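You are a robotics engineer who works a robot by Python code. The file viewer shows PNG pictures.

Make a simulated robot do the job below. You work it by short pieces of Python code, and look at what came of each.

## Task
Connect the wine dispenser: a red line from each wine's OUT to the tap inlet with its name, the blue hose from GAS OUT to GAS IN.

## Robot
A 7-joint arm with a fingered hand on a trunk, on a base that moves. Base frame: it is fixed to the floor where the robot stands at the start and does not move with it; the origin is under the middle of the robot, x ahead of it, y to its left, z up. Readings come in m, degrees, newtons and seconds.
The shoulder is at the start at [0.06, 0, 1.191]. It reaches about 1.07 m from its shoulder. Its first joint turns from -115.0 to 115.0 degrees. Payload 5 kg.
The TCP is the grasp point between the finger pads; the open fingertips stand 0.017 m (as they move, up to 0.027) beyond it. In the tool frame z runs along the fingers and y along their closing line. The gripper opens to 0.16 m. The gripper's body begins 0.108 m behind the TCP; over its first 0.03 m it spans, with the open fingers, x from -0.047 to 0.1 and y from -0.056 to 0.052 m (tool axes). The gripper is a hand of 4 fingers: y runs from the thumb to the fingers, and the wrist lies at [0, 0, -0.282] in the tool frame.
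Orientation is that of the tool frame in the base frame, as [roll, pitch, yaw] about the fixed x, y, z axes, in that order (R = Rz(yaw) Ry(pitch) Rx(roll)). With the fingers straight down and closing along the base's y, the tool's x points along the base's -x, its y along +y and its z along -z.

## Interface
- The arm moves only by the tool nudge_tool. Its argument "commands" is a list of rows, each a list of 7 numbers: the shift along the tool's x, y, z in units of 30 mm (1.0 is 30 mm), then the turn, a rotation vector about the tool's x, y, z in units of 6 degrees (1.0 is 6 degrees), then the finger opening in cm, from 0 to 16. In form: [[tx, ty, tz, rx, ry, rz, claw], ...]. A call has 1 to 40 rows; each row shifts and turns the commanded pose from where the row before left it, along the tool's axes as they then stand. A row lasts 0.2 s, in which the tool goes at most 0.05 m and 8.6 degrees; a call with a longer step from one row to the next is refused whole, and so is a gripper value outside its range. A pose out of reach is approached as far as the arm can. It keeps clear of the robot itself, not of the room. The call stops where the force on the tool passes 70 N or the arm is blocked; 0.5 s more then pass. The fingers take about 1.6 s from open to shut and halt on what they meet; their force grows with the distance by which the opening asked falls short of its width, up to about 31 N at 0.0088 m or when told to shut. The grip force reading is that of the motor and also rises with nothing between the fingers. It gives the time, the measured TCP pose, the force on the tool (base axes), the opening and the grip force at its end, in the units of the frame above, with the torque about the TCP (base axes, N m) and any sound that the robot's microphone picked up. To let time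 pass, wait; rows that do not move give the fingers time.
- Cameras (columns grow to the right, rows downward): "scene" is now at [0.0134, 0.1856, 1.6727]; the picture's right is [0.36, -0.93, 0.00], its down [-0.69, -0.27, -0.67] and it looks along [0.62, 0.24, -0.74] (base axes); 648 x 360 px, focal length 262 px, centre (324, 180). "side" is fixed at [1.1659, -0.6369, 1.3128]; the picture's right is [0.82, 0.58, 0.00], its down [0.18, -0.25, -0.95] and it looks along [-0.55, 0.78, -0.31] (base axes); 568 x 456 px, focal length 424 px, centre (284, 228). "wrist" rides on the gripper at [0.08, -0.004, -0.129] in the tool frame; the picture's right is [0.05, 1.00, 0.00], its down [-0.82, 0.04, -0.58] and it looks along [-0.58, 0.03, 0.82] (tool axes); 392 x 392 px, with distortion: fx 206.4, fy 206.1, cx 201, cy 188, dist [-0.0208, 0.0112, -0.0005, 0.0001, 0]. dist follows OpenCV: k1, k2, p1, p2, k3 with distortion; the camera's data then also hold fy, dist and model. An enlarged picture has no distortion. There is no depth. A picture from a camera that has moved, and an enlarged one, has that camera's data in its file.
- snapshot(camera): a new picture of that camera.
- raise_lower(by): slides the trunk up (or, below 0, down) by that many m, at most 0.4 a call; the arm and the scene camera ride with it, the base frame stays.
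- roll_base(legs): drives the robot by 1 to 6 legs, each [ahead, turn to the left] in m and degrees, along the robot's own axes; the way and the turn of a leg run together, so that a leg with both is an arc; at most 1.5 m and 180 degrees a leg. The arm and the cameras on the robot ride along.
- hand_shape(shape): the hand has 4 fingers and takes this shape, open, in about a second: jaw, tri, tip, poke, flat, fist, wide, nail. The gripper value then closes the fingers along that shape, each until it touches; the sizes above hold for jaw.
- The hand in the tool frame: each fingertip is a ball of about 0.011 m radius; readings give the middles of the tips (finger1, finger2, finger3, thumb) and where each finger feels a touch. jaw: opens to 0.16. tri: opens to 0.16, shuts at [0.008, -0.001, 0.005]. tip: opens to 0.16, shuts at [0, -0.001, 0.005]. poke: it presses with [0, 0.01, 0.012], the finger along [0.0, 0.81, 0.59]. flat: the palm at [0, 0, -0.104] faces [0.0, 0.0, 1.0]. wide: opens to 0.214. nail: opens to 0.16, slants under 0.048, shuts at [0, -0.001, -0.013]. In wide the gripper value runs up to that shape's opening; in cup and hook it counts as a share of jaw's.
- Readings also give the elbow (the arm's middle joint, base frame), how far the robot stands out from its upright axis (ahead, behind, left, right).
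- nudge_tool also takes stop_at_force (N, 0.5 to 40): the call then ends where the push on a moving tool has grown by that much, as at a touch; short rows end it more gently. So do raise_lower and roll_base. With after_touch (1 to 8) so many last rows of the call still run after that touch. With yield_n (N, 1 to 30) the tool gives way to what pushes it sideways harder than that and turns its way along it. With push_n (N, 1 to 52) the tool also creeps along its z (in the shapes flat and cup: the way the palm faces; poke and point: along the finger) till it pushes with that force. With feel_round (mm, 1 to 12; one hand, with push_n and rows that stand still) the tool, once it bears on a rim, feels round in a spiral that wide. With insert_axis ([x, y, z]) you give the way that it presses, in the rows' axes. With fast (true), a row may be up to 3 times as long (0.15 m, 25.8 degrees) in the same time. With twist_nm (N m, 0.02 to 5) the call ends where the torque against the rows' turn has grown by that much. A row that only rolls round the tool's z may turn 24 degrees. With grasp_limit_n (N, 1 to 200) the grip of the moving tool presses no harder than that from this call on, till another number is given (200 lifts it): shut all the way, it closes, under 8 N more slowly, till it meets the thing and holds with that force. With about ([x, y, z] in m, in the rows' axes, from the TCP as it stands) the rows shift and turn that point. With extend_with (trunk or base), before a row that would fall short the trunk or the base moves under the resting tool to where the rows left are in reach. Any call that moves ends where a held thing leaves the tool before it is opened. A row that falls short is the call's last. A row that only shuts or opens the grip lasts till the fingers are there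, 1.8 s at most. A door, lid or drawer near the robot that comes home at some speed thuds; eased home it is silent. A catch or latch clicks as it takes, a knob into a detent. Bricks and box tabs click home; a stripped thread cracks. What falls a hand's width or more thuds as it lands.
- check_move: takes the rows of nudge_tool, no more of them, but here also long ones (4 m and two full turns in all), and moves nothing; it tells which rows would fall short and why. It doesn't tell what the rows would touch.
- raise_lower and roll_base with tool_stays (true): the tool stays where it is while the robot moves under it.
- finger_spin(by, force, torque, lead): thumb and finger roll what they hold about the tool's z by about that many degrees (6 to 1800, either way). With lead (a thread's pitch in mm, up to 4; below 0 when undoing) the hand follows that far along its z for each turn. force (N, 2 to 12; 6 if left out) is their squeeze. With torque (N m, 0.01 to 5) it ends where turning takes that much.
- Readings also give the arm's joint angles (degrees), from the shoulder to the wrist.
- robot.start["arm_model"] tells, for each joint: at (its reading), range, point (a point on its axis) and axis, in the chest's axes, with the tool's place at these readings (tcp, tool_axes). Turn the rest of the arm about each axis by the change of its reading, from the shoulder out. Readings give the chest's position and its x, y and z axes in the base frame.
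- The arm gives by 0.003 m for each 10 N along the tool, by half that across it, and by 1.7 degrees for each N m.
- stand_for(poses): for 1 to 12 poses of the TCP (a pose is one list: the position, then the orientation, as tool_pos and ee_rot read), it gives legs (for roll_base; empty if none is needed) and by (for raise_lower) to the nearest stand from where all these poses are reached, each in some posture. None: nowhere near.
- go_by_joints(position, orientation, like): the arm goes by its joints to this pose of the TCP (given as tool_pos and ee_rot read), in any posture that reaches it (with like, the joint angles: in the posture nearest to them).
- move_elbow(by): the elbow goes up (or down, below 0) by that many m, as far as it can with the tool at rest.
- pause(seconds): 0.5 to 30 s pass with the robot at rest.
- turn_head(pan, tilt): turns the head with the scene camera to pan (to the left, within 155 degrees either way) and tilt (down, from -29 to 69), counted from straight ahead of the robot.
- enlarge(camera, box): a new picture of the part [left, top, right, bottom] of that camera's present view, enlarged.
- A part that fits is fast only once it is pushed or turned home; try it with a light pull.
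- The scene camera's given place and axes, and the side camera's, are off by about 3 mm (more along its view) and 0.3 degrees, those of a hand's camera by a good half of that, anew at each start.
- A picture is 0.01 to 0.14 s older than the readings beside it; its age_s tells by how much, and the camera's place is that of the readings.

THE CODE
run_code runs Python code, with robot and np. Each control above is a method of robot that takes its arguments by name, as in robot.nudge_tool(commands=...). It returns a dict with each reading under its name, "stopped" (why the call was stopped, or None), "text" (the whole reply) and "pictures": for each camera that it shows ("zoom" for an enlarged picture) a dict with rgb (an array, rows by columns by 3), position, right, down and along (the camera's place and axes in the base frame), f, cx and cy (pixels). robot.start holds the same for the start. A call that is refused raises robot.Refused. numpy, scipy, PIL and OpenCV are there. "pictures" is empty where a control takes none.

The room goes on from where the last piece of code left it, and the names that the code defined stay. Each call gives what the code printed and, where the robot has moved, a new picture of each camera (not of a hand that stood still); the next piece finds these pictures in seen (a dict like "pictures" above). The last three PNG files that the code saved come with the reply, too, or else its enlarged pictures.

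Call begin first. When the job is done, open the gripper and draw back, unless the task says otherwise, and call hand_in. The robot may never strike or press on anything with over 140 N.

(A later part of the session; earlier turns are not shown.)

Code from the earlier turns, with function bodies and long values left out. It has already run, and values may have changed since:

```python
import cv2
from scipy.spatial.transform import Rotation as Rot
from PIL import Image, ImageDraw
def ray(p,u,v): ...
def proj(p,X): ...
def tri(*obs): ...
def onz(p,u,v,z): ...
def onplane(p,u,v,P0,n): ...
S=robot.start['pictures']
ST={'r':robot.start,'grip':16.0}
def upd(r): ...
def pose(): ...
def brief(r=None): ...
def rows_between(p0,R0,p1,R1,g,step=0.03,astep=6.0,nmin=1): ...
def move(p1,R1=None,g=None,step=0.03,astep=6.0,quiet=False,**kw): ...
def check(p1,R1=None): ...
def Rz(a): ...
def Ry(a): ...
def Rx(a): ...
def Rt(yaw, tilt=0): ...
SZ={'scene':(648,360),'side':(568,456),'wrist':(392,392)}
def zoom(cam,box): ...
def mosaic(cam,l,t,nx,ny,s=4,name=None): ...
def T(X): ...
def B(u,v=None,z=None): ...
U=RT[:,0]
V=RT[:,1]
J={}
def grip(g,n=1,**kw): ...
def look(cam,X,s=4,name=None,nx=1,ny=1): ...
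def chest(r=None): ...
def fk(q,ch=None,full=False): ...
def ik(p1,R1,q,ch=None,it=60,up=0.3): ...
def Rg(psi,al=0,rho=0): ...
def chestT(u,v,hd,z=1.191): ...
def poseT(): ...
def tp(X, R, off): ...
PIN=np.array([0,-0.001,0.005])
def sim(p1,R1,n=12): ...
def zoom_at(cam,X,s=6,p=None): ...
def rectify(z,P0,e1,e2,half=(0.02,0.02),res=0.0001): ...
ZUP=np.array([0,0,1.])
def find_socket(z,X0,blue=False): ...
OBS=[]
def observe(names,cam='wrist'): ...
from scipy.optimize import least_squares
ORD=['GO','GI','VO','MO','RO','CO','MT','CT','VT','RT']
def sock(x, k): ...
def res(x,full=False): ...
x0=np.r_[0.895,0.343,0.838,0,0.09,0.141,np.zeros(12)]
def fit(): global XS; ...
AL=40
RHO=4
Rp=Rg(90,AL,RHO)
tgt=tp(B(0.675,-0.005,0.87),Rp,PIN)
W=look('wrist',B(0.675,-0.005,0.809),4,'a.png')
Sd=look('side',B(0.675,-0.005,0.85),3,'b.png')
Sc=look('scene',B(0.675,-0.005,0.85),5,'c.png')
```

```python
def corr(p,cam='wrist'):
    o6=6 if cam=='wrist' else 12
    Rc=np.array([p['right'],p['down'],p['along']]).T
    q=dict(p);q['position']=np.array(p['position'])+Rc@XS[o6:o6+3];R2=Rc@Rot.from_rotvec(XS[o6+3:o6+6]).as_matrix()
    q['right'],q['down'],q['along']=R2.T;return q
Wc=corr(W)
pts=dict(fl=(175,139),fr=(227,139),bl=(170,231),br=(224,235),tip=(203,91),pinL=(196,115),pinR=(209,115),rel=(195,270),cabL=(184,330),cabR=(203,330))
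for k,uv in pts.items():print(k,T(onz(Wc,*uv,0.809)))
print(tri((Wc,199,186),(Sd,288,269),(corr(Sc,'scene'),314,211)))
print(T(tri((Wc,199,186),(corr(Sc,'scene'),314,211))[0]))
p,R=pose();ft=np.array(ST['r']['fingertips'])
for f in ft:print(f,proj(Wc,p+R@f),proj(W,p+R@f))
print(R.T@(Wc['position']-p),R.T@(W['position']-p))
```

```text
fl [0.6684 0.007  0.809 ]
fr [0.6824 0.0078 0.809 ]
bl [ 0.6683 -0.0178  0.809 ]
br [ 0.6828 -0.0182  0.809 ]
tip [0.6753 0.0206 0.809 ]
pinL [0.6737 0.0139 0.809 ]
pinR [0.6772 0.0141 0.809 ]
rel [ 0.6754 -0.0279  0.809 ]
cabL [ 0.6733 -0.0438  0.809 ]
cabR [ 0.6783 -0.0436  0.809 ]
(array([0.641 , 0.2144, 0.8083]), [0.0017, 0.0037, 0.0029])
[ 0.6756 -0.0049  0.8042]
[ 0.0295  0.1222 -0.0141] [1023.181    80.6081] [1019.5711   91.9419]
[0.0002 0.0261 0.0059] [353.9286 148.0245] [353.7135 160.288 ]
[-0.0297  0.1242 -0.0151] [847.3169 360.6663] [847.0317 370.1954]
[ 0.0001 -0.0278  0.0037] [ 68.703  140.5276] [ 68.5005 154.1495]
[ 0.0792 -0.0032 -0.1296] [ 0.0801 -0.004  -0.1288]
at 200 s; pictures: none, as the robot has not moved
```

```python
def colmask(im,blue):
    f=im.astype(float)+8
    if blue: m=(f[...,2]/f[...,0]>1.75)&(f[...,2]-f[...,0]>35)
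    else: m=(f[...,0]/f[...,1]>1.45)&(f[...,0]-f[...,1]>18)
    return m.astype('u1')
def disk(r):return cv2.getStructuringElement(cv2.MORPH_ELLIPSE,(2*r+1,2*r+1))
def dirv(psi):return B(np.cos(np.radians(psi)),np.sin(np.radians(psi)),0)
def find_plug(X0,psi,blue,s=3,name='a.png'):
    z=corr(zoom_at('wrist',X0,s));X0=np.array(X0,float)
    for it in range(2):
        a=dirv(psi);rt=np.cross(a,ZUP);h=0.04 if it==0 else 0.03;rs=0.0002
        im,_=rectify(z,X0,rt,-a,(h,h),rs)
        m=cv2.morphologyEx(colmask(im,blue),cv2.MORPH_CLOSE,disk(6))
        m=cv2.morphologyEx(m,cv2.MORPH_OPEN,disk(26) if it==0 else np.ones((9,52),'u1'))
        n,lab,st,ce=cv2.connectedComponentsWithStats(m)
        if n<2:Image.fromarray(im).save(name);print('no plug');return None
        i=1+np.argmin(np.linalg.norm(ce[1:]-h/rs,axis=1));ys,xs=np.nonzero(lab==i)
        if it==0:
            w,v=np.linalg.eigh(np.cov(xs,ys));d=v[:,1]*(-np.sign(v[1,1]));dps=-np.degrees(np.arctan2(d[0],-d[1]));cx,cy=ce[i]
        else:
            y0,y1=ys.min(),ys.max();yy=np.arange(int(y0+0.18*(y1-y0)),int(y1-0.18*(y1-y0)))
            l=np.array([xs[ys==y].min() for y in yy]);rr=np.array([xs[ys==y].max() for y in yy])
            k=np.polyfit(yy,(l+rr)/2,1);dps=np.degrees(np.arctan(k[0]));cy=(y0+y1)/2;cx=np.polyval(k,cy)
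            wid=np.mean(rr-l+1)*0.2;ln=(y1-y0+1)*0.2
        X0=X0+(cx*rs-h)*rt-(cy*rs-h)*a;psi=psi+dps
    a=dirv(psi);rt=np.cross(a,ZUP);im,_=rectify(z,X0,rt,-a,(0.03,0.035),0.00015)
    im=im.copy();cv2.line(im,(200,0),(200,466),(0,255,0),1);cv2.line(im,(0,233),(400,233),(0,255,0),1);Image.fromarray(im).save(name)
    print('plug',T(X0),'psi',round(psi,1),'w',round(wid,1),'len',round(ln,1))
    return X0,psi
def goto(p,R,tol=0.0007,n=3,**kw):
    r=move(p,R,quiet=True,**kw)
    for i in range(n):
        p0,R0=pose()
        if r['stopped'] or (np.linalg.norm(p0-p)<tol and np.degrees(np.linalg.norm(Rot.from_matrix(R0.T@R).as_rotvec()))<0.4):break
        r=move(p,R,quiet=True,**{k:v for k,v in kw.items() if k!='g'})
    p0,R0=pose();print('goto err',np.round(T(p0-p)*1000,1),round(np.degrees(np.linalg.norm(Rot.from_matrix(R0.T@R).as_rotvec())),2),r['joint angles'],r['ft_force'])
    return r
AL=43;RHO=3.5;BACK=0.005
X,ps=find_plug(B(0.675,-0.005,0.808),90,True)
Rp=Rg(ps,AL,RHO)
r=goto(tp(X-BACK*dirv(ps)+[0,0,0.025],Rp,PIN),Rp,g=2.6,step=0.01)
X,ps=find_plug(X,ps,True,name='b.png')
W=look('wrist',X,3,'c.png')
```

```text
plug [ 0.6756 -0.0052  0.808 ] psi 90.0 w 14.4 len 27.4
goto err [-0.1  0.6  0.1] 0.45 [49.8, 70.0, 13.5, 44.9, -19.1, 115.7, -86.2] [0.2, -0.4, 0.2]
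plug [ 0.6759 -0.0044  0.808 ] psi 90.1 w 14.4 len 28.0
at 203 s; pictures: scene, wrist, side, a.png, b.png, c.png
```

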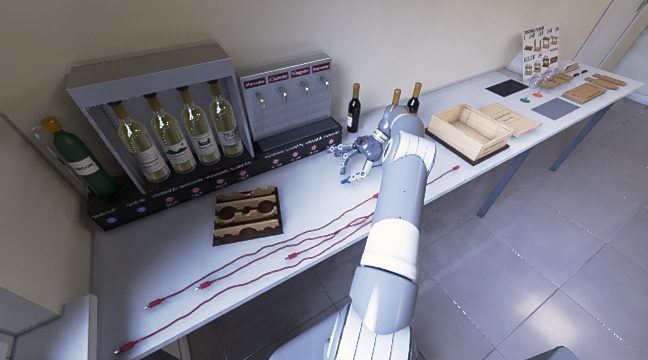

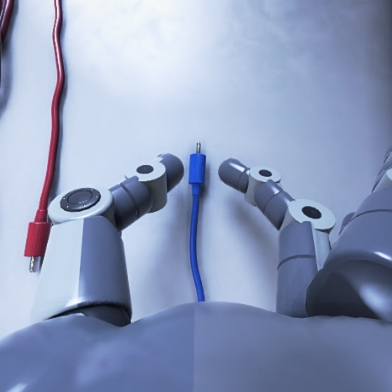

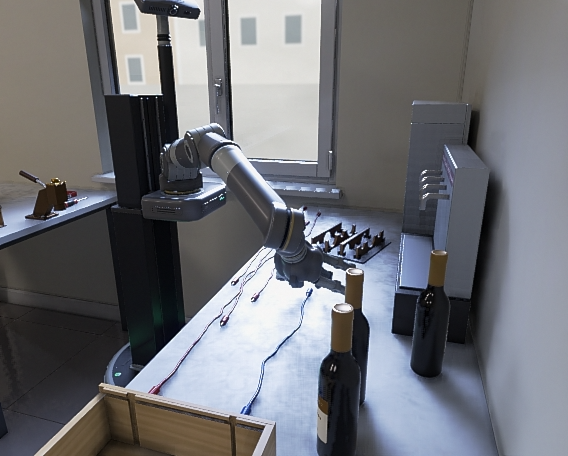

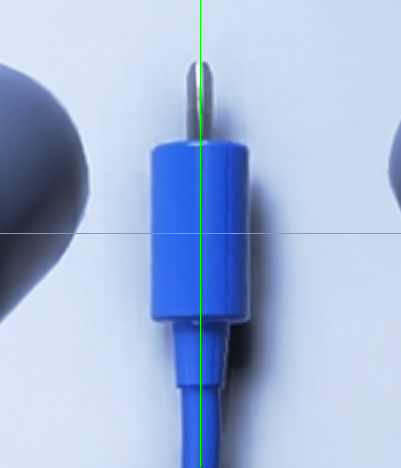

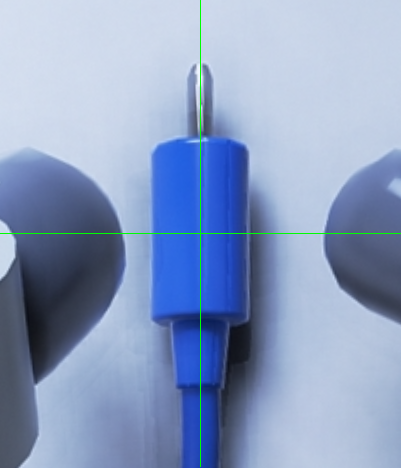

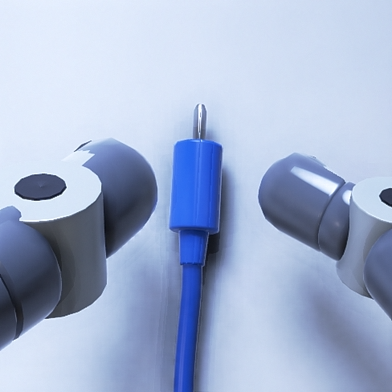

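```python
def tipsT():
    p,R=pose();return np.array([T(p+R@np.array(f)) for f in ST['r']['fingertips']])
Rp=Rg(ps,AL,RHO)
G=X-BACK*dirv(ps)
r=goto(tp(G+[0,0,0.013],Rp,PIN),Rp,step=0.004)
r=move(tp(G+[0,0,-0.002],Rp,PIN),Rp,step=0.001,stop_at_force=2.5)
r=upd(robot.pause(seconds=0.6));print(r['mean force'],r['wrist_torque'],r.get('touch'));print(tipsT())
W=look('wrist',X,3,'c.png');Sc=look('scene',X,6,'b.png')
```

```text
goto err [-0.9 -0.5 -1.1] 0.53 [50.0, 70.3, 13.5, 46.2, -17.9, 113.1, -85.4] [0.0, 0.4, 0.3]
err mm [-0.4  0.9 10.9] deg 0.43
{'stopped': "stopped in row 8: the force on the tool changed by as much as was asked; the commanded pose now lies on the row's line, as far along as the tool got", 'tool_pos': [0.6443, 0.2069, 0.8206], 'ee_rot': [175.7, -42.7, 112.0], 'ft_force': [-0.4, 0.0, 1.2], 'wrist_torque': [0.0, 0.04, 0.02], 'opening': 0.0257, 'gripper_force': 0.1, 'joint angles': [49.7, 71.3, 13.3, 44.8, -18.5, 114.2, -85.5], 'elbow': [0.3487, 0.1633, 1.1575]}
[-0.46, -0.26, 0.73] [0.0, 0.03, 0.04] [None, None, None, [-0.0081, -0.0291, 0.0192]]
[[ 0.7994  0.0003  0.8586]
 [ 0.6999 -0.0071  0.8181]
 [ 0.8012 -0.0436  0.8187]
 [ 0.65   -0.0093  0.8165]]
at 209 s; pictures: scene, wrist, side, c.png, b.png
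```

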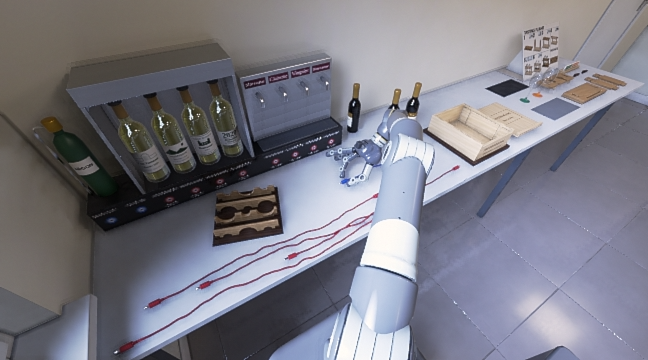

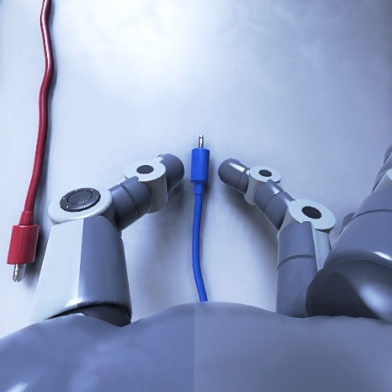

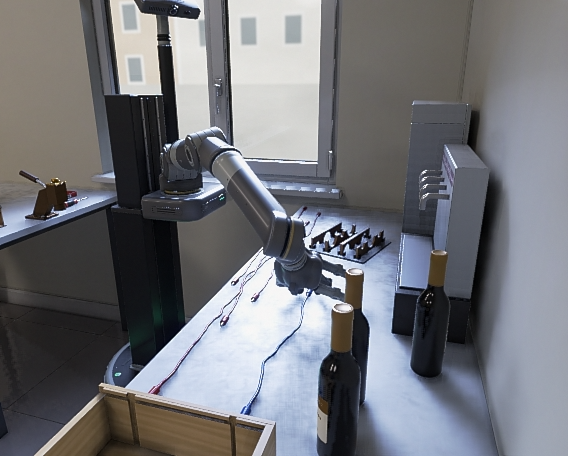

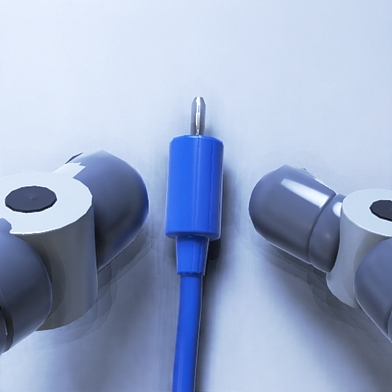

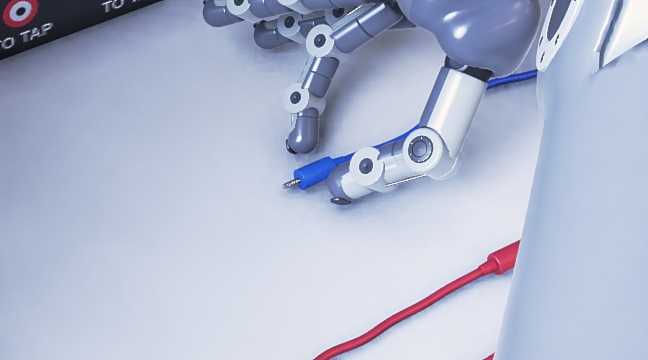

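```python
ZT=0.800
Rp=Rg(ps,AL,2.5)
r=move(tp([G[0],G[1],0.8155],Rp,PIN),Rp,step=0.001,g=2.0)
r=upd(robot.pause(seconds=0.5));print(r['mean force'],r['wrist_torque'],r.get('touch'));print(tipsT())
r=grip(0,grasp_limit_n=6);print(r['opening'],r['gripper_force'],r['ft_force'],r.get('touch'));print(tipsT())
W=look('wrist',X,3,'a.png')
r=grip(0,grasp_limit_n=15);print(r['opening'],r['gripper_force'],r['ft_force'],r.get('touch'));print(tipsT())
W=look('wrist',X,3,'b.png');Sc=look('scene',X,6,'c.png')
```

```text
err mm [-1.3 -1.2  0.9] deg 0.29
{'stopped': None, 'tool_pos': [0.6434, 0.2048, 0.8201], 'ee_rot': [176.2, -43.0, 111.5], 'ft_force': [2.1, 0.1, 4.1], 'wrist_torque': [-0.01, 0.09, 0.01], 'opening': 0.0183, 'gripper_force': 0.0, 'joint angles': [49.5, 72.0, 13.2, 43.5, -19.1, 115.6, -85.9], 'elbow': [0.3533, 0.1643, 1.1538]}
[1.13, 0.48, 3.33] [-0.02, 0.08, 0.01] [None, None, None, [-0.0086, -0.0262, 0.0188]]
[[ 0.7952  0.0001  0.8553]
 [ 0.6966 -0.0097  0.8174]
 [ 0.8001 -0.0453  0.8174]
 [ 0.6531 -0.0107  0.8162]]
0.0057 5.6 [-0.3, 0.2, 4.0] [None, [-0.0027, 0.0047, 0.0087], [-0.0364, 0.1133, 0.0023], [-0.0041, -0.0077, 0.0087]]
[[ 0.7836  0.0059  0.8481]
 [ 0.6871 -0.01    0.8165]
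 [ 0.7897 -0.0396  0.8105]
 [ 0.6586 -0.0105  0.8171]]
0.0022 15.0 [1.8, -0.4, 10.1] [None, [-0.0054, 0.0039, 0.014], [-0.0367, 0.103, 0.0074], [-0.0046, -0.0045, 0.0103]]
[[ 0.7769  0.0082  0.8482]
 [ 0.6853 -0.0121  0.8194]
 [ 0.7827 -0.0369  0.8084]
 [ 0.6678 -0.0138  0.8207]]
at 213 s; pictures: scene, wrist, side, a.png, b.png, c.png
```

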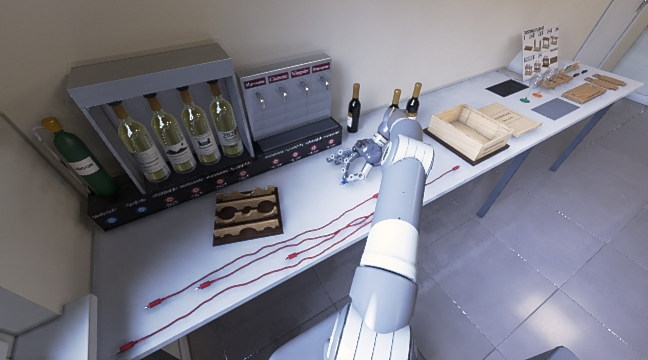

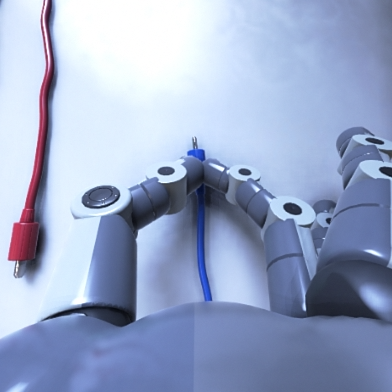

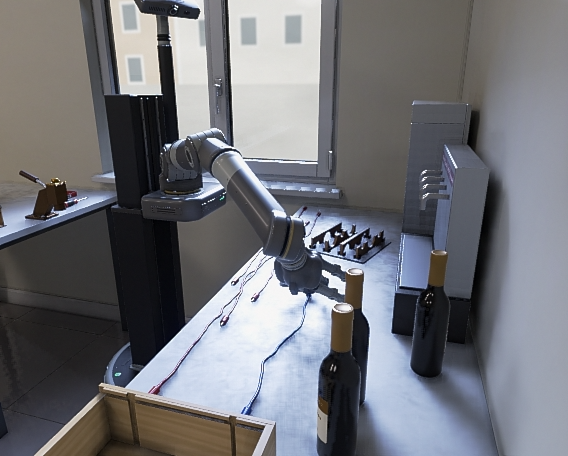

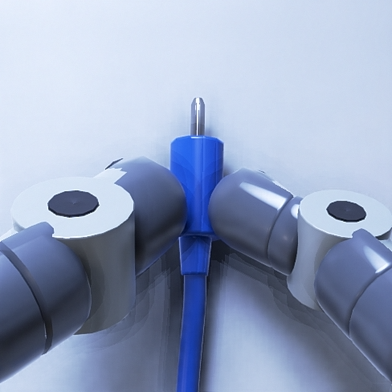

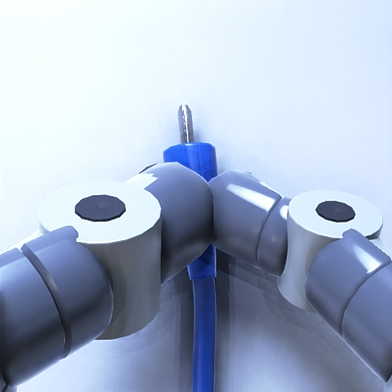

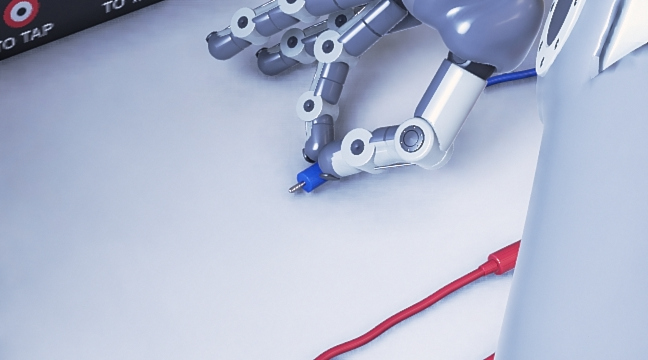

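```python
r=grip(2.6)
p,R=pose();r=move(p+[0,0,0.06],R,step=0.01,quiet=True)
PC=B(0.66,0.0,1.0);d=S['side']['position']-PC;d/=np.linalg.norm(d);dT=T(d)
Rv=Rg(np.degrees(np.arctan2(-dT[1],-dT[0])),-np.degrees(np.arcsin(dT[2])))
r=upd(robot.raise_lower(by=0.1,tool_stays=True))
sim(PC,Rv);r=move(PC,Rv)
ims=[]
for sh in ['tip','nail']:
    r=upd(robot.hand_shape(shape=sh));row=[]
    for g in [2.4,1.4]:
        r=grip(g);p,R=pose();print(sh,g,r['opening'],r['fingertips'])
        z=zoom_at('side',p,6);im,_=rectify(z,p+R@[0,0,-0.005],R[:,1]*-1,R[:,2],(0.045,0.03),0.000125)
        im=np.clip((im/255.)**0.55*255,0,255).astype('u1')
        for yy in range(0,481,80):cv2.line(im,(0,yy),(15,yy),(255,0,0),1)
        for f in (r['fingertips'][1],r['fingertips'][3]):cv2.circle(im,(int((0.045-f[1])/0.000125),int((f[2]+0.035)/0.000125)),88,(0,255,0),1)
        row.append(im)
    ims.append(np.hstack(row))
Image.fromarray(np.vstack(ims)).save('a.png')
```

```text
sim [ 23.  30.  -3.  98. -30.  48. -40.] 0.0 0.0
err mm [ 0.7 -1.4  1.6] deg 0.33
{'stopped': None, 'tool_pos': [0.6255, 0.2113, 1.0016], 'ee_rot': [179.8, 17.2, 122.7], 'ft_force': [0.2, -0.4, -0.4], 'wrist_torque': [-0.04, 0.02, -0.01], 'opening': 0.026, 'gripper_force': 0.0, 'joint angles': [23.1, 30.2, -3.2, 98.4, -29.9, 48.1, -40.7], 'elbow': [0.2501, 0.329, 1.483]}
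tip 2.4 0.0239 [[0.0296, 0.1253, -0.0147], [-0.0004, 0.0222, 0.0057], [-0.03, 0.1242, -0.0147], [0.0008, -0.0248, 0.0041]]
tip 1.4 0.0124 [[0.0292, 0.1184, -0.0091], [-0.0002, 0.0079, 0.0017], [-0.0302, 0.1207, -0.0111], [-0.0006, -0.0147, 0.0021]]
nail 2.4 0.0258 [[0.0297, 0.1197, -0.011], [0.0006, 0.0211, -0.0116], [-0.0293, 0.1247, -0.0154], [-0.0001, -0.0262, -0.0144]]
nail 1.4 0.0142 [[0.0303, 0.1226, -0.0121], [-0.0004, 0.0161, -0.0119], [-0.0299, 0.1235, -0.0134], [-0.0009, -0.0213, -0.0145]]
at 232 s; pictures: scene, wrist, side, a.png
```

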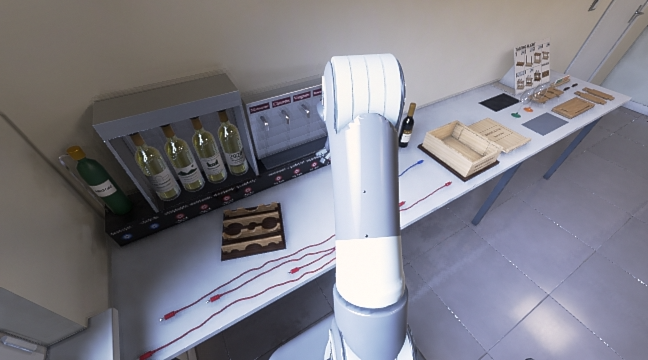

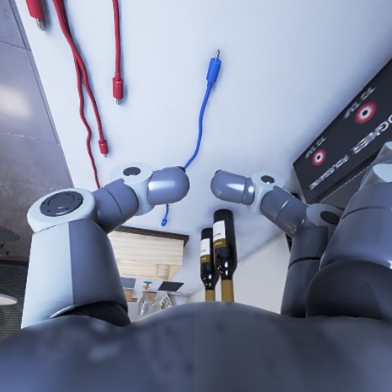

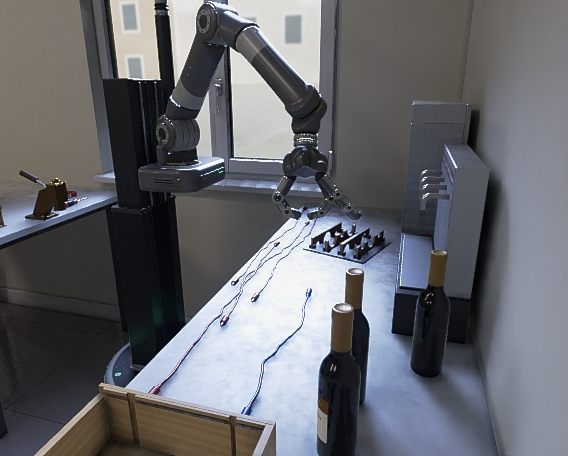

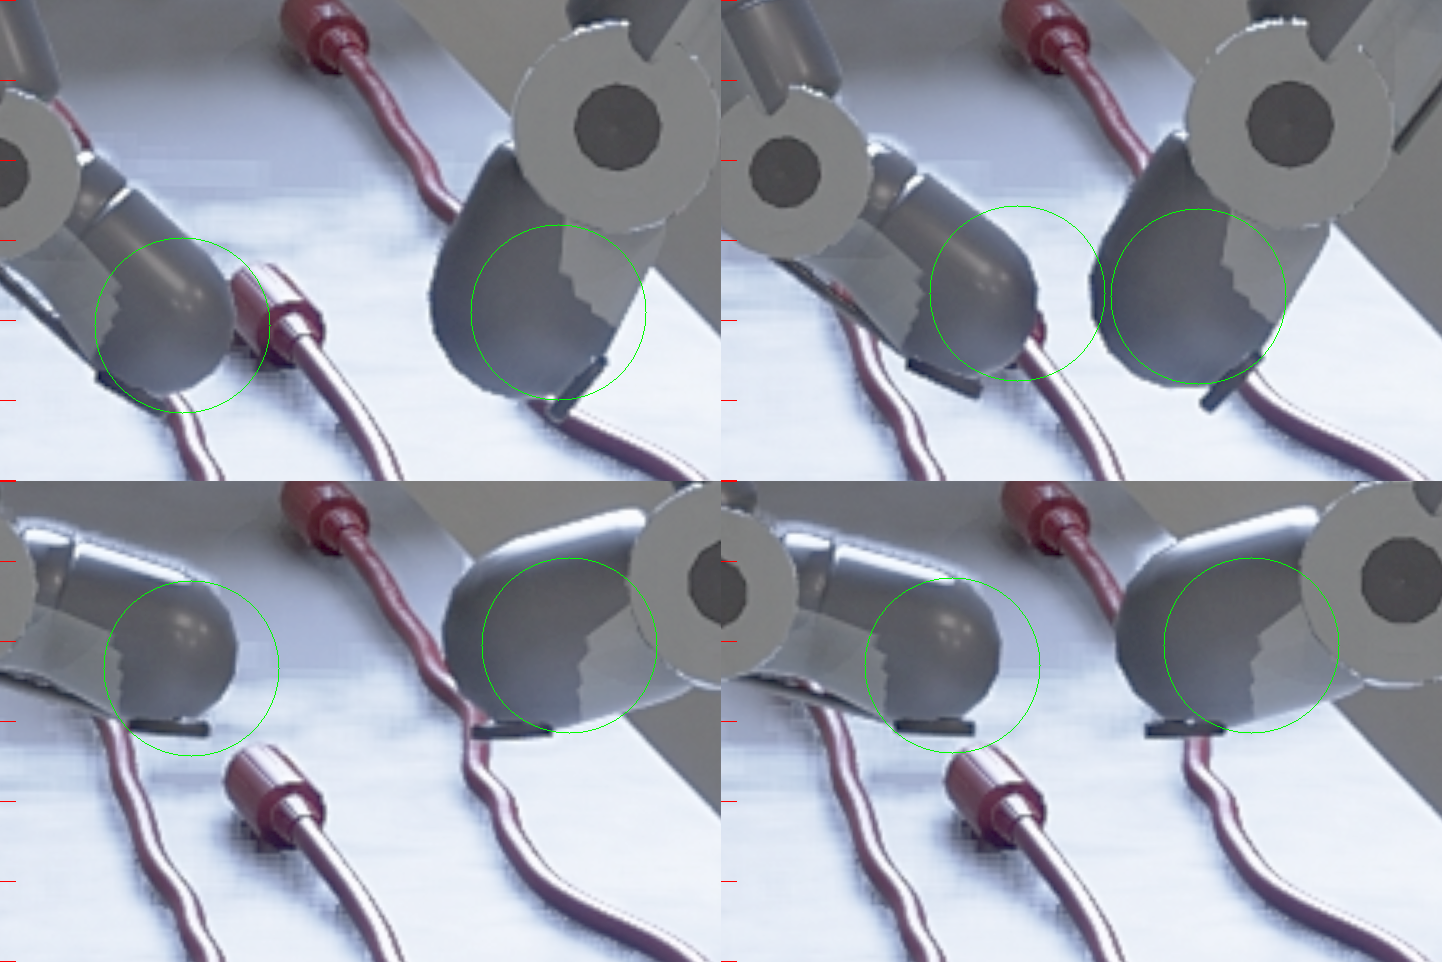

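```python
NP=np.array([0,-0.002,-0.013])
r=grip(2.4)
r=upd(robot.raise_lower(by=-0.1,tool_stays=True))
Rq=Rg(70,40,-3)
r=goto(tp(B(0.66,0.10,0.86),Rq,NP),Rq)
print(tipsT())
for z in [0.838,0.834,0.830,0.826,0.822,0.818]:
    r=move(tp(B(0.66,0.10,z),Rq,NP),Rq,step=0.002,quiet=True,stop_at_force=12)
    r=upd(robot.pause(seconds=0.5));t=tipsT()
    print(z,r['mean force'],r['fingertips'][2],t[:,2],r.get('touch'),r['ee_rot'])
    if r['mean force'][2]>14:break
Sc=look('scene',B(0.70,0.10,0.82),5,'b.png')
r=move(tp(B(0.66,0.10,0.87),Rq,NP),Rq,step=0.01,quiet=True);print(r['fingertips'])
```

```text
goto err [ 1.   1.9 -1.1] 0.2 [45.3, 46.9, 9.2, 87.5, 10.9, 78.8, -58.8] [0.2, 0.7, 0.9]
[[0.7866 0.0804 0.8719]
 [0.6842 0.0951 0.8561]
 [0.7682 0.0388 0.833 ]
 [0.6392 0.1088 0.86  ]]
0.838 [-0.46, 0.45, -0.29] [-0.0299, 0.1215, -0.0125] [0.851  0.8352 0.8122 0.8389] None [-176.3, -40.1, 86.8]
0.834 [-0.1, -0.12, 0.76] [-0.0299, 0.1248, -0.0162] [0.8461 0.831  0.8103 0.835 ] None [-175.9, -39.7, 86.1]
0.83 [-1.74, -0.06, 3.19] [-0.0291, 0.1251, -0.015] [0.846  0.8297 0.8097 0.8333] [None, None, [-0.0356, 0.1249, -0.0083], None] [-176.7, -39.7, 86.5]
0.826 [-2.32, 1.2, 5.14] [-0.0301, 0.1319, -0.0232] [0.8401 0.8237 0.8089 0.8272] [None, None, [-0.0357, 0.1326, -0.0168], None] [-176.7, -40.0, 86.9]
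0.822 [-0.39, 2.0, 8.29] [-0.0294, 0.1328, -0.0226] [0.8391 0.8214 0.8083 0.8242] [None, None, [-0.0346, 0.1327, -0.017], None] [-177.8, -39.7, 87.6]
0.818 [-2.57, 3.79, 17.47] [-0.03, 0.1324, -0.0225] [0.8375 0.8196 0.8071 0.822 ] [None, None, [-0.0361, 0.1321, -0.0169], None] [-178.5, -39.6, 88.2]
[[0.0297, 0.1228, -0.0122], [0.0002, 0.0222, -0.0108], [-0.0305, 0.1233, -0.0137], [-0.0008, -0.0249, -0.0135]]
at 252 s; pictures: scene, wrist, side, b.png
```

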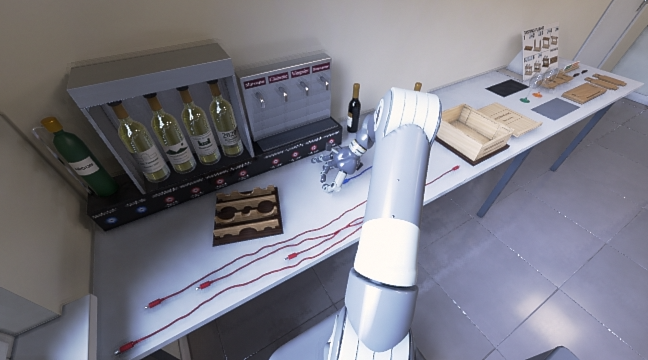

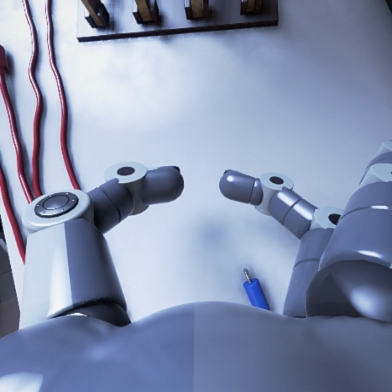

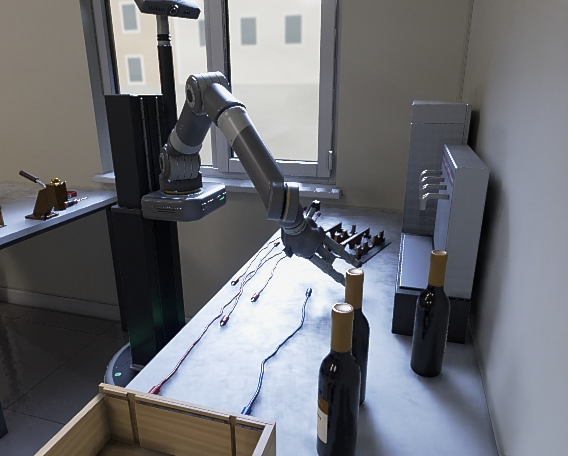

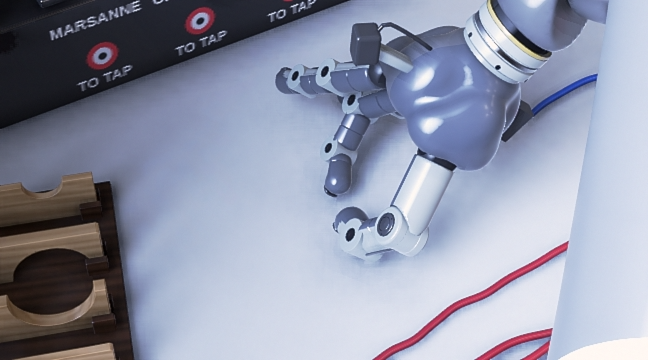

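```python
AL=42
Rp=Rg(90,AL,3)
r=goto(tp(B(0.675,-0.012,0.85),Rp,NP),Rp,step=0.015,n=1)
X,ps=find_plug(B(0.675,-0.005,0.8072),92,True)
def state(lab=''):
    r=ST['r'];t=tipsT();print(lab,'F',r.get('mean force',r['ft_force']),'op',r['opening'],'gf',r['gripper_force'],'z',np.round((t[:,2]-ZT)*1000,1),'tips',r['fingertips'][1],r['fingertips'][3],'touch',r.get('touch'))
BACK=0.007
Rp=Rg(ps,AL,2.5);G=X-BACK*dirv(ps)
r=goto(tp([G[0],G[1],0.828],Rp,NP),Rp,step=0.005)
X,ps=find_plug(X,ps,True);G=X-BACK*dirv(ps);Rp=Rg(ps,AL,2.5)
for z in [0.820,0.816,0.814,0.813,0.812]:
    r=move(tp([G[0],G[1],z],Rp,NP),Rp,step=0.002,quiet=True,stop_at_force=10)
    r=upd(robot.pause(seconds=0.5));state(z)
    t=r.get('touch')
    if t and (t[1] or t[3]):break
print(tipsT(),T(G))
W=look('wrist',X,3,'b.png');Sc=look('scene',X,6,'c.png')
```

```text
goto err [-0.3  0.7  0.3] 0.2 [48.6, 67.3, 11.8, 49.2, -15.7, 111.9, -84.0] [0.8, 0.0, 0.9]
plug [ 0.676  -0.0076  0.8072] psi 94.2 w 14.3 len 27.2
goto err [ 0.9 -0.2 -0. ] 0.35 [47.3, 72.8, 11.6, 41.5, -21.0, 118.1, -89.5] [0.2, 0.8, 0.2]
plug [ 0.6776 -0.0073  0.8072] psi 94.3 w 14.5 len 27.8
0.82 F [-2.16, -0.1, 3.91] op 0.0233 gf 0.1 z [46.1 20.3  8.8 19.2] tips [0.0002, 0.0222, -0.0108] [-0.0008, -0.0249, -0.0135] touch [None, None, [-0.0363, 0.1247, -0.0086], None]
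0.816 F [-1.28, 0.23, 3.5] op 0.0233 gf 0.1 z [39.6 14.3  7.6 13.6] tips [0.0002, 0.0222, -0.0108] [-0.0008, -0.0249, -0.0135] touch [None, None, [-0.0363, 0.1318, -0.0161], None]
0.814 F [-0.39, -0.61, 4.19] op 0.0233 gf 0.1 z [41.1 15.7  8.9 14.8] tips [0.0002, 0.0222, -0.0108] [-0.0008, -0.0249, -0.0135] touch [None, None, [-0.0354, 0.1306, -0.0154], None]
0.813 F [-1.67, 0.2, 8.62] op 0.0234 gf 0.1 z [40.  13.8  7.9 12.6] tips [0.0002, 0.0222, -0.0108] [-0.0008, -0.0249, -0.0135] touch [None, None, [-0.0369, 0.1315, -0.0166], [-0.0075, -0.0253, -0.0033]]
[[ 0.801   0.0182  0.84  ]
 [ 0.7037 -0.0106  0.8138]
 [ 0.8158 -0.0326  0.8079]
 [ 0.6569 -0.0168  0.8126]] [ 0.6782 -0.0142  0.8072]
at 265 s; pictures: scene, wrist, side, a.png, b.png, c.png
```

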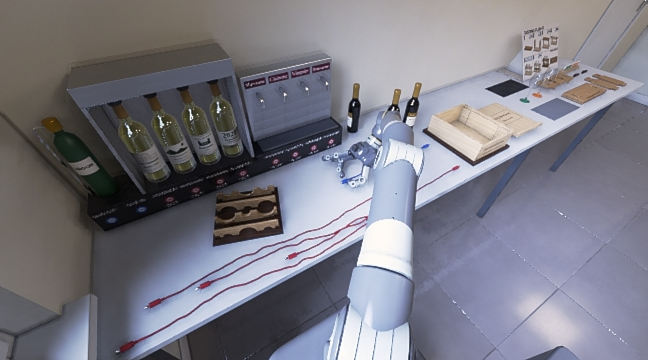

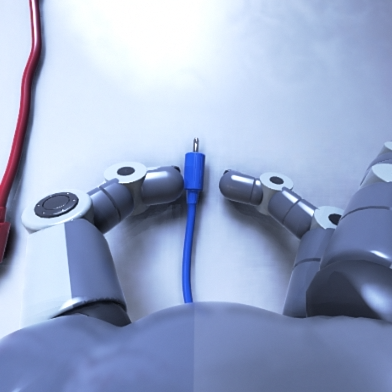

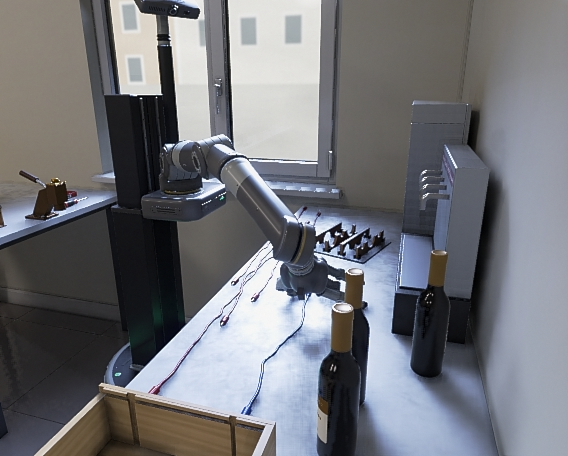

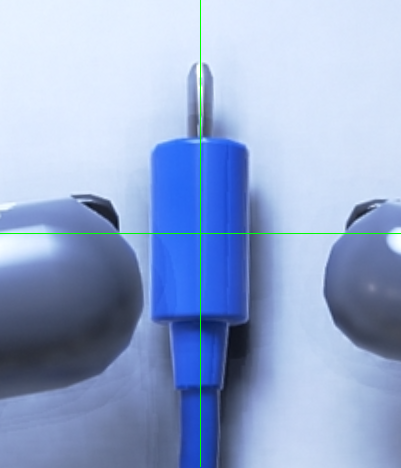

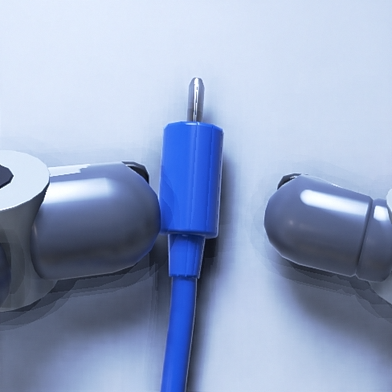

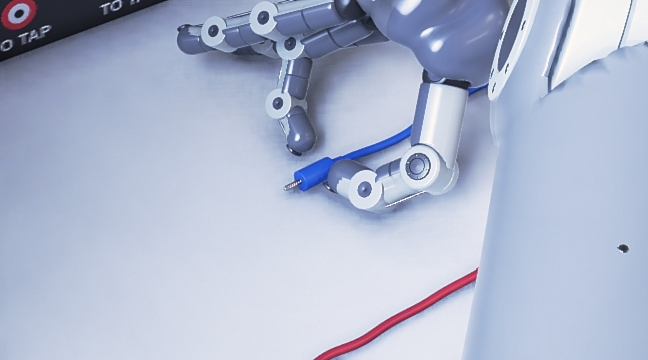

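```python
def rel(dp,n=1,g=None,dR=None,**kw):
    p,R=pose()
    if g is not None:ST['grip']=g
    t=R.T@np.array(dp)/n/0.03
    rv=np.zeros(3) if dR is None else R.T@np.array(dR)/n/6
    r=upd(robot.nudge_tool(commands=[[*map(float,t),*map(float,rv),float(ST['grip'])]]*n,**kw))
    if r['stopped']:print('STOP',r['stopped'])
    return r
rel(-0.003*U,2)
r=grip(0,grasp_limit_n=5);r=grip(0,2);state('shut')
a=look('wrist',X,3)['rgb']
rel([0,0,0.016],4);r=grip(0,2);state('lift')
p,R=pose();b=look('wrist',p+R@NP,3)['rgb']
r=grip(0,3,grasp_limit_n=12);state('12N')
c=look('wrist',p+R@NP,3)['rgb']
Image.fromarray(np.hstack([a,b,c])).save('a.png');Sc=look('scene',X,6,'c.png')
```

```text
shut F [1.76, 0.37, 8.14] op 0.0068 gf 5.5 z [29.4 13.7  8.6 13.8] tips [0.0, 0.013, -0.0111] [-0.0005, -0.0174, -0.0141] touch [None, [-0.0008, 0.0053, -0.0076], [-0.0353, 0.1297, -0.0149], [-0.0031, -0.0085, -0.0104]]
lift F [1.72, -0.34, 3.59] op 0.0067 gf 5.2 z [40.7 26.6  8.3 27.2] tips [0.0, 0.013, -0.0111] [-0.0005, -0.0174, -0.0141] touch [None, [-0.0018, 0.005, -0.0038], [-0.0368, 0.1145, -0.0016], [-0.0017, -0.0088, -0.0054]]
12N F [1.9, 0.1, 3.75] op 0.0061 gf 11.5 z [39.  26.8  8.4 27.4] tips [0.0, 0.013, -0.0111] [-0.0005, -0.0174, -0.0141] touch [None, [-0.0006, 0.0052, -0.0028], [-0.0354, 0.1133, -0.0013], [-0.0013, -0.0089, -0.0042]]
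at 271 s; pictures: scene, wrist, side, a.png, c.png
```

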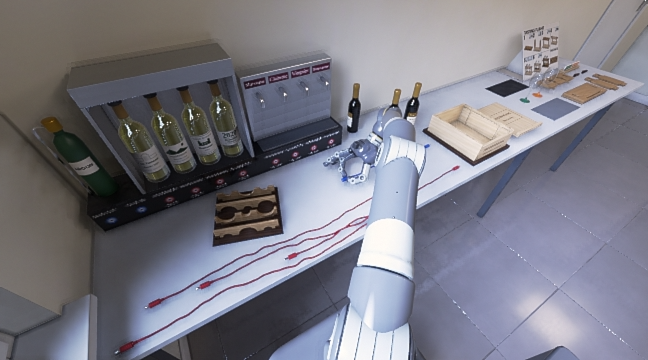

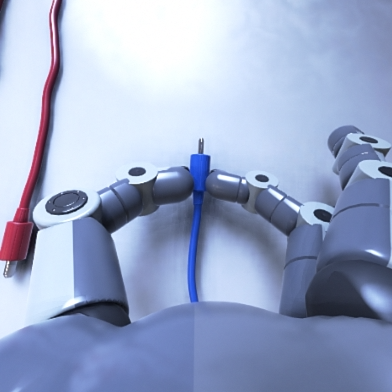

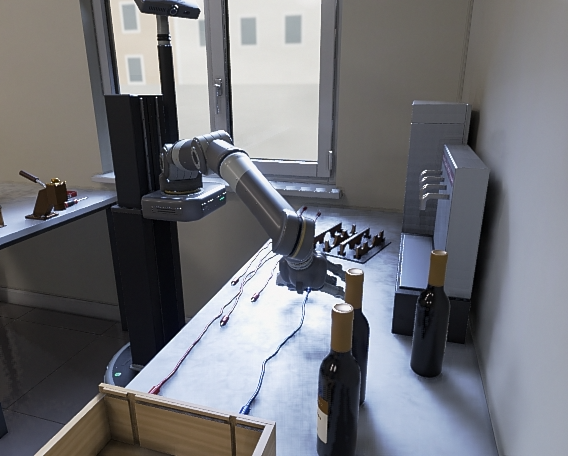

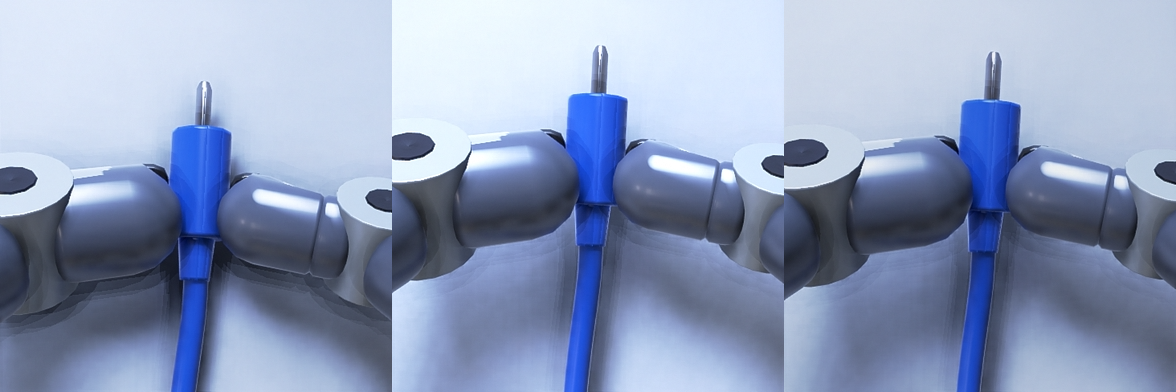

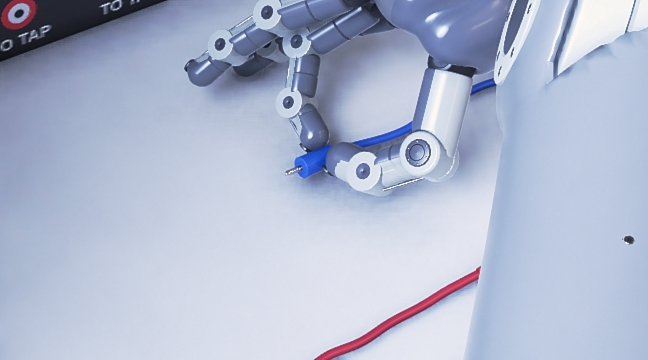

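```python
def st2(lab=''):
    r=ST['r'];print(lab,'F',r.get('mean force',r['ft_force']),'op',r['opening'],'gf',r['gripper_force'],r['fingertips'],'touch',r.get('touch'))
rel([0,0,0.03],5);r=grip(0,2);st2('12N g0')
p,R=pose();a=look('wrist',p+R@NP,3)['rgb']
r=grip(0.35,4);st2('g.35')
b=look('wrist',p+R@NP,3)['rgb']
r=grip(0,4,grasp_limit_n=20);st2('20N g0')
c=look('wrist',p+R@NP,3)['rgb']
Image.fromarray(np.hstack([a,b,c])).save('a.png');Sc=look('scene',p+R@NP,6,'c.png')
```

```text
12N g0 F [0.35, 0.19, -0.21] op 0.006 gf 5.8 [[0.0296, 0.0974, 0.0039], [0.0, 0.013, -0.0111], [-0.0302, 0.0975, 0.0037], [-0.0005, -0.0174, -0.0141]] touch [None, [-0.0009, 0.0049, -0.0029], None, [-0.0015, -0.009, -0.0047]]
g.35 F [0.04, -0.12, -0.17] op 0.0061 gf 4.2 [[0.0305, 0.103, 0.0012], [-0.0001, 0.0125, -0.0116], [-0.0297, 0.1025, 0.0013], [0.0002, -0.018, -0.0131]] touch [None, [-0.0014, 0.0045, -0.0036], None, [-0.0016, -0.011, -0.0017]]
20N g0 F [0.21, 0.13, -0.05] op 0.0047 gf 8.6 [[0.0289, 0.0961, 0.0037], [0.0002, 0.0119, -0.0109], [-0.0293, 0.0963, 0.0036], [0.0002, -0.018, -0.0131]] touch [None, [-0.0008, 0.0049, -0.002], None, [-0.001, -0.0093, -0.0012]]
at 276 s; pictures: scene, wrist, side, a.png, c.png
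```

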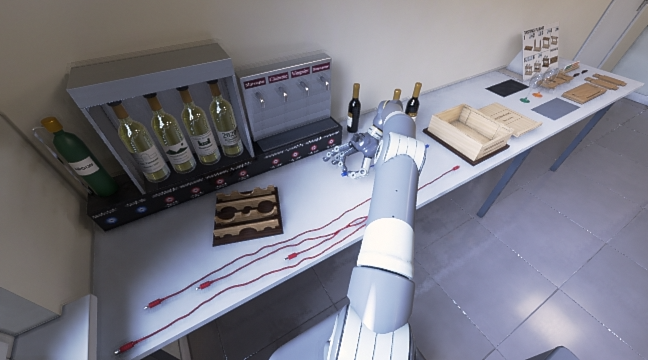

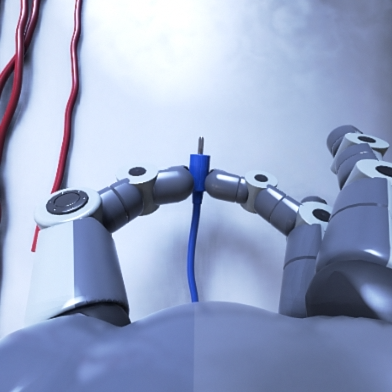

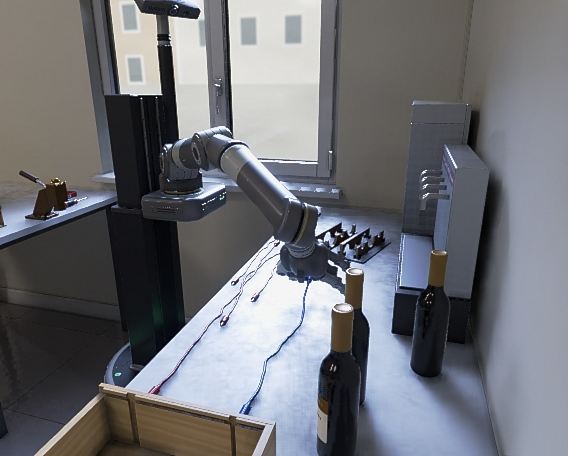

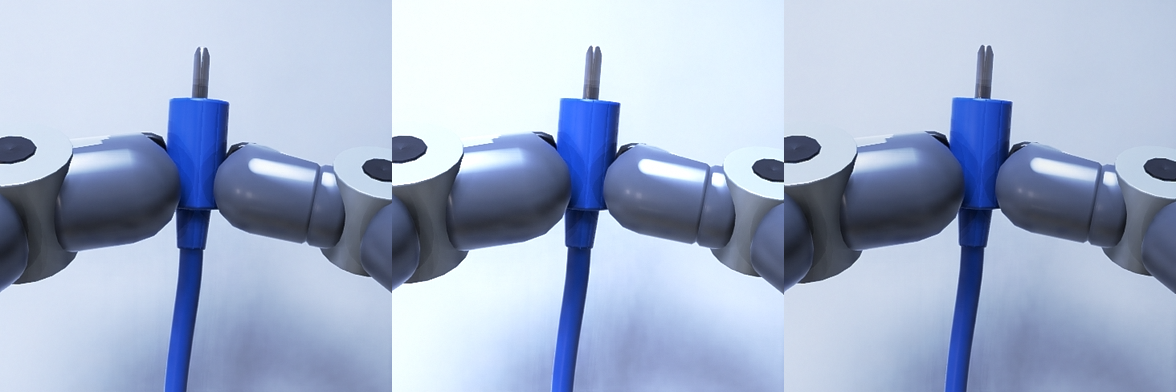

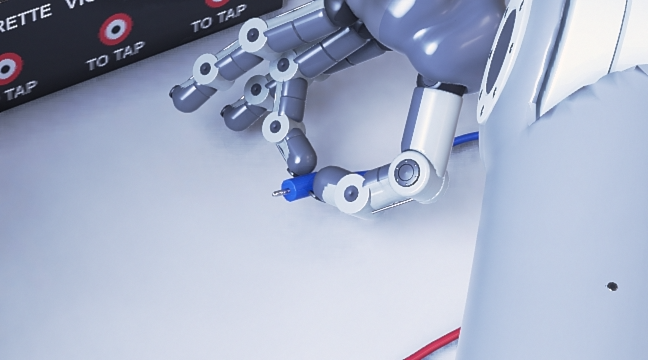

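```python
r=grip(0,5,grasp_limit_n=200);st2('200N g0')
r=upd(robot.pause(seconds=2));st2('after 2 s')
p,R=pose()
Wz=corr(look('wrist',p+R@(NP+[0.008,0,0.012]),4,'a.png'));Sc=corr(look('scene',p+R@NP,6,None),'scene')
c=proj(Sc,p+R@(NP+[0.008,0,0.012])).astype(int);print(c)
Image.fromarray(Sc['rgb'][c[1]-50:c[1]+50,c[0]-70:c[0]+70]).resize((840,600),Image.BICUBIC).save('b.png')
```

```text
200N g0 F [-0.04, 0.06, -0.34] op 0.0042 gf 14.2 [[0.0302, 0.0948, 0.0045], [0.0002, 0.0119, -0.0109], [-0.0305, 0.0945, 0.0045], [0.0002, -0.018, -0.0131]] touch [None, [-0.0016, 0.0052, -0.0016], None, [-0.0011, -0.0093, -0.0012]]
after 2 s F [0.11, -0.15, -0.27] op 0.0042 gf 13.9 [[0.0302, 0.0948, 0.0045], [0.0002, 0.0119, -0.0109], [-0.0305, 0.0945, 0.0045], [0.0002, -0.018, -0.0131]] touch [None, [-0.0012, 0.0049, -0.0012], None, [-0.0006, -0.0088, -0.0011]]
[299 180]
at 279 s; pictures: scene, wrist, side, a.png, b.png
```

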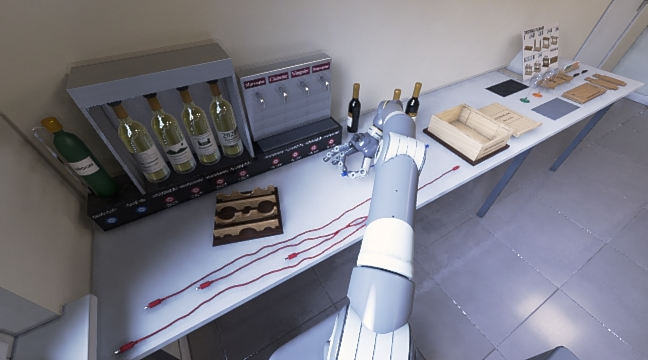

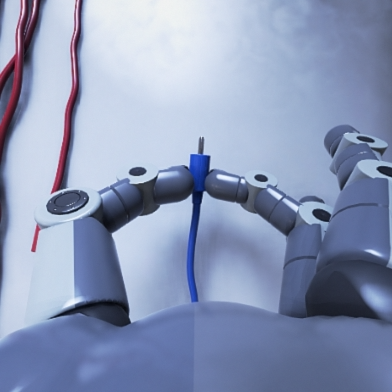

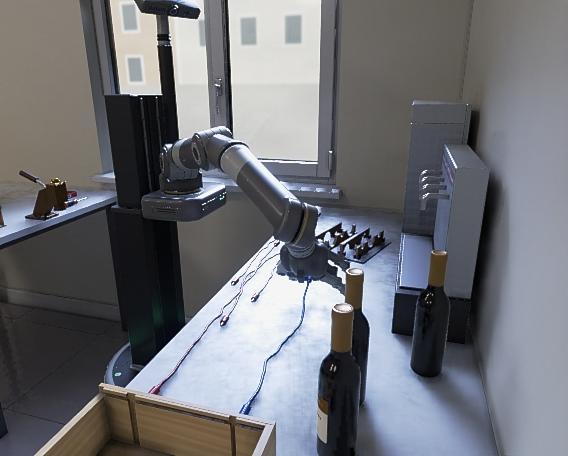

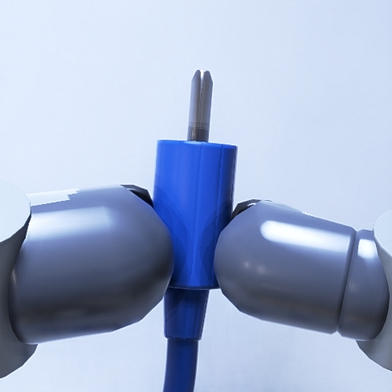

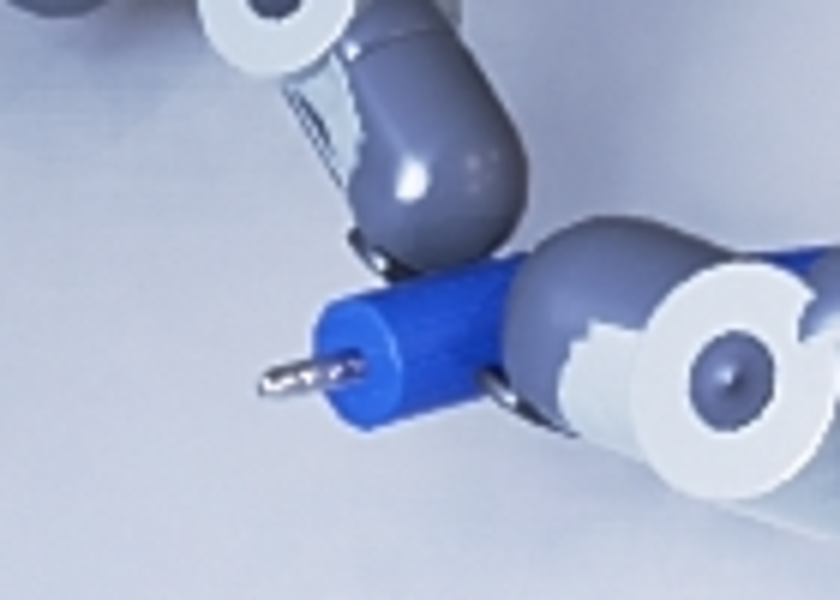

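```python
p,R=pose()
tip,e1=tri((Wz,202,70),(Sc,229+260/6,130+384/6));fr,e2=tri((Wz,197,143),(Sc,229+358/6,130+362/6))
print(e1,e2,R.T@(tip-p),R.T@(fr-p),np.linalg.norm(tip-fr));a=T(tip-fr);a/=np.linalg.norm(a);print('dir',a,'pitch',np.degrees(np.arcsin(a[2])))
print('width',(237-157)/Wz['f']*((fr-Wz['position'])@Wz['along']))
o,d=ray(Wz,197,143);print('ray elev',np.degrees(np.arcsin(d[2])),T(d))
o,d=ray(Wz,190,287);print('ray elev',np.degrees(np.arcsin(d[2])),T(d))
for f in ST['r']['fingertips']:print((proj(Sc,p+R@f)-[229,130])*6)
```

```text
[0.0001, 0.0001] [0.0001, 0.0001] [ 0.0231 -0.0017  0.0141] [ 0.0113 -0.0021  0.0079] 0.013324505879186562
dir [-0.0468  0.966   0.2543] pitch 14.731330436997323
width 0.014749396931003909
ray elev -74.16290067184498 [ 0.0175  0.2723 -0.962 ]
ray elev -83.85939791185056 [ 0.0315  0.1022 -0.9943]
[-246.3288 -204.6271]
[433.7013 168.1109]
[ 61.6785 -86.798 ]
[617.4325 313.6722]
at 279 s; pictures: none, as the robot has not moved
```

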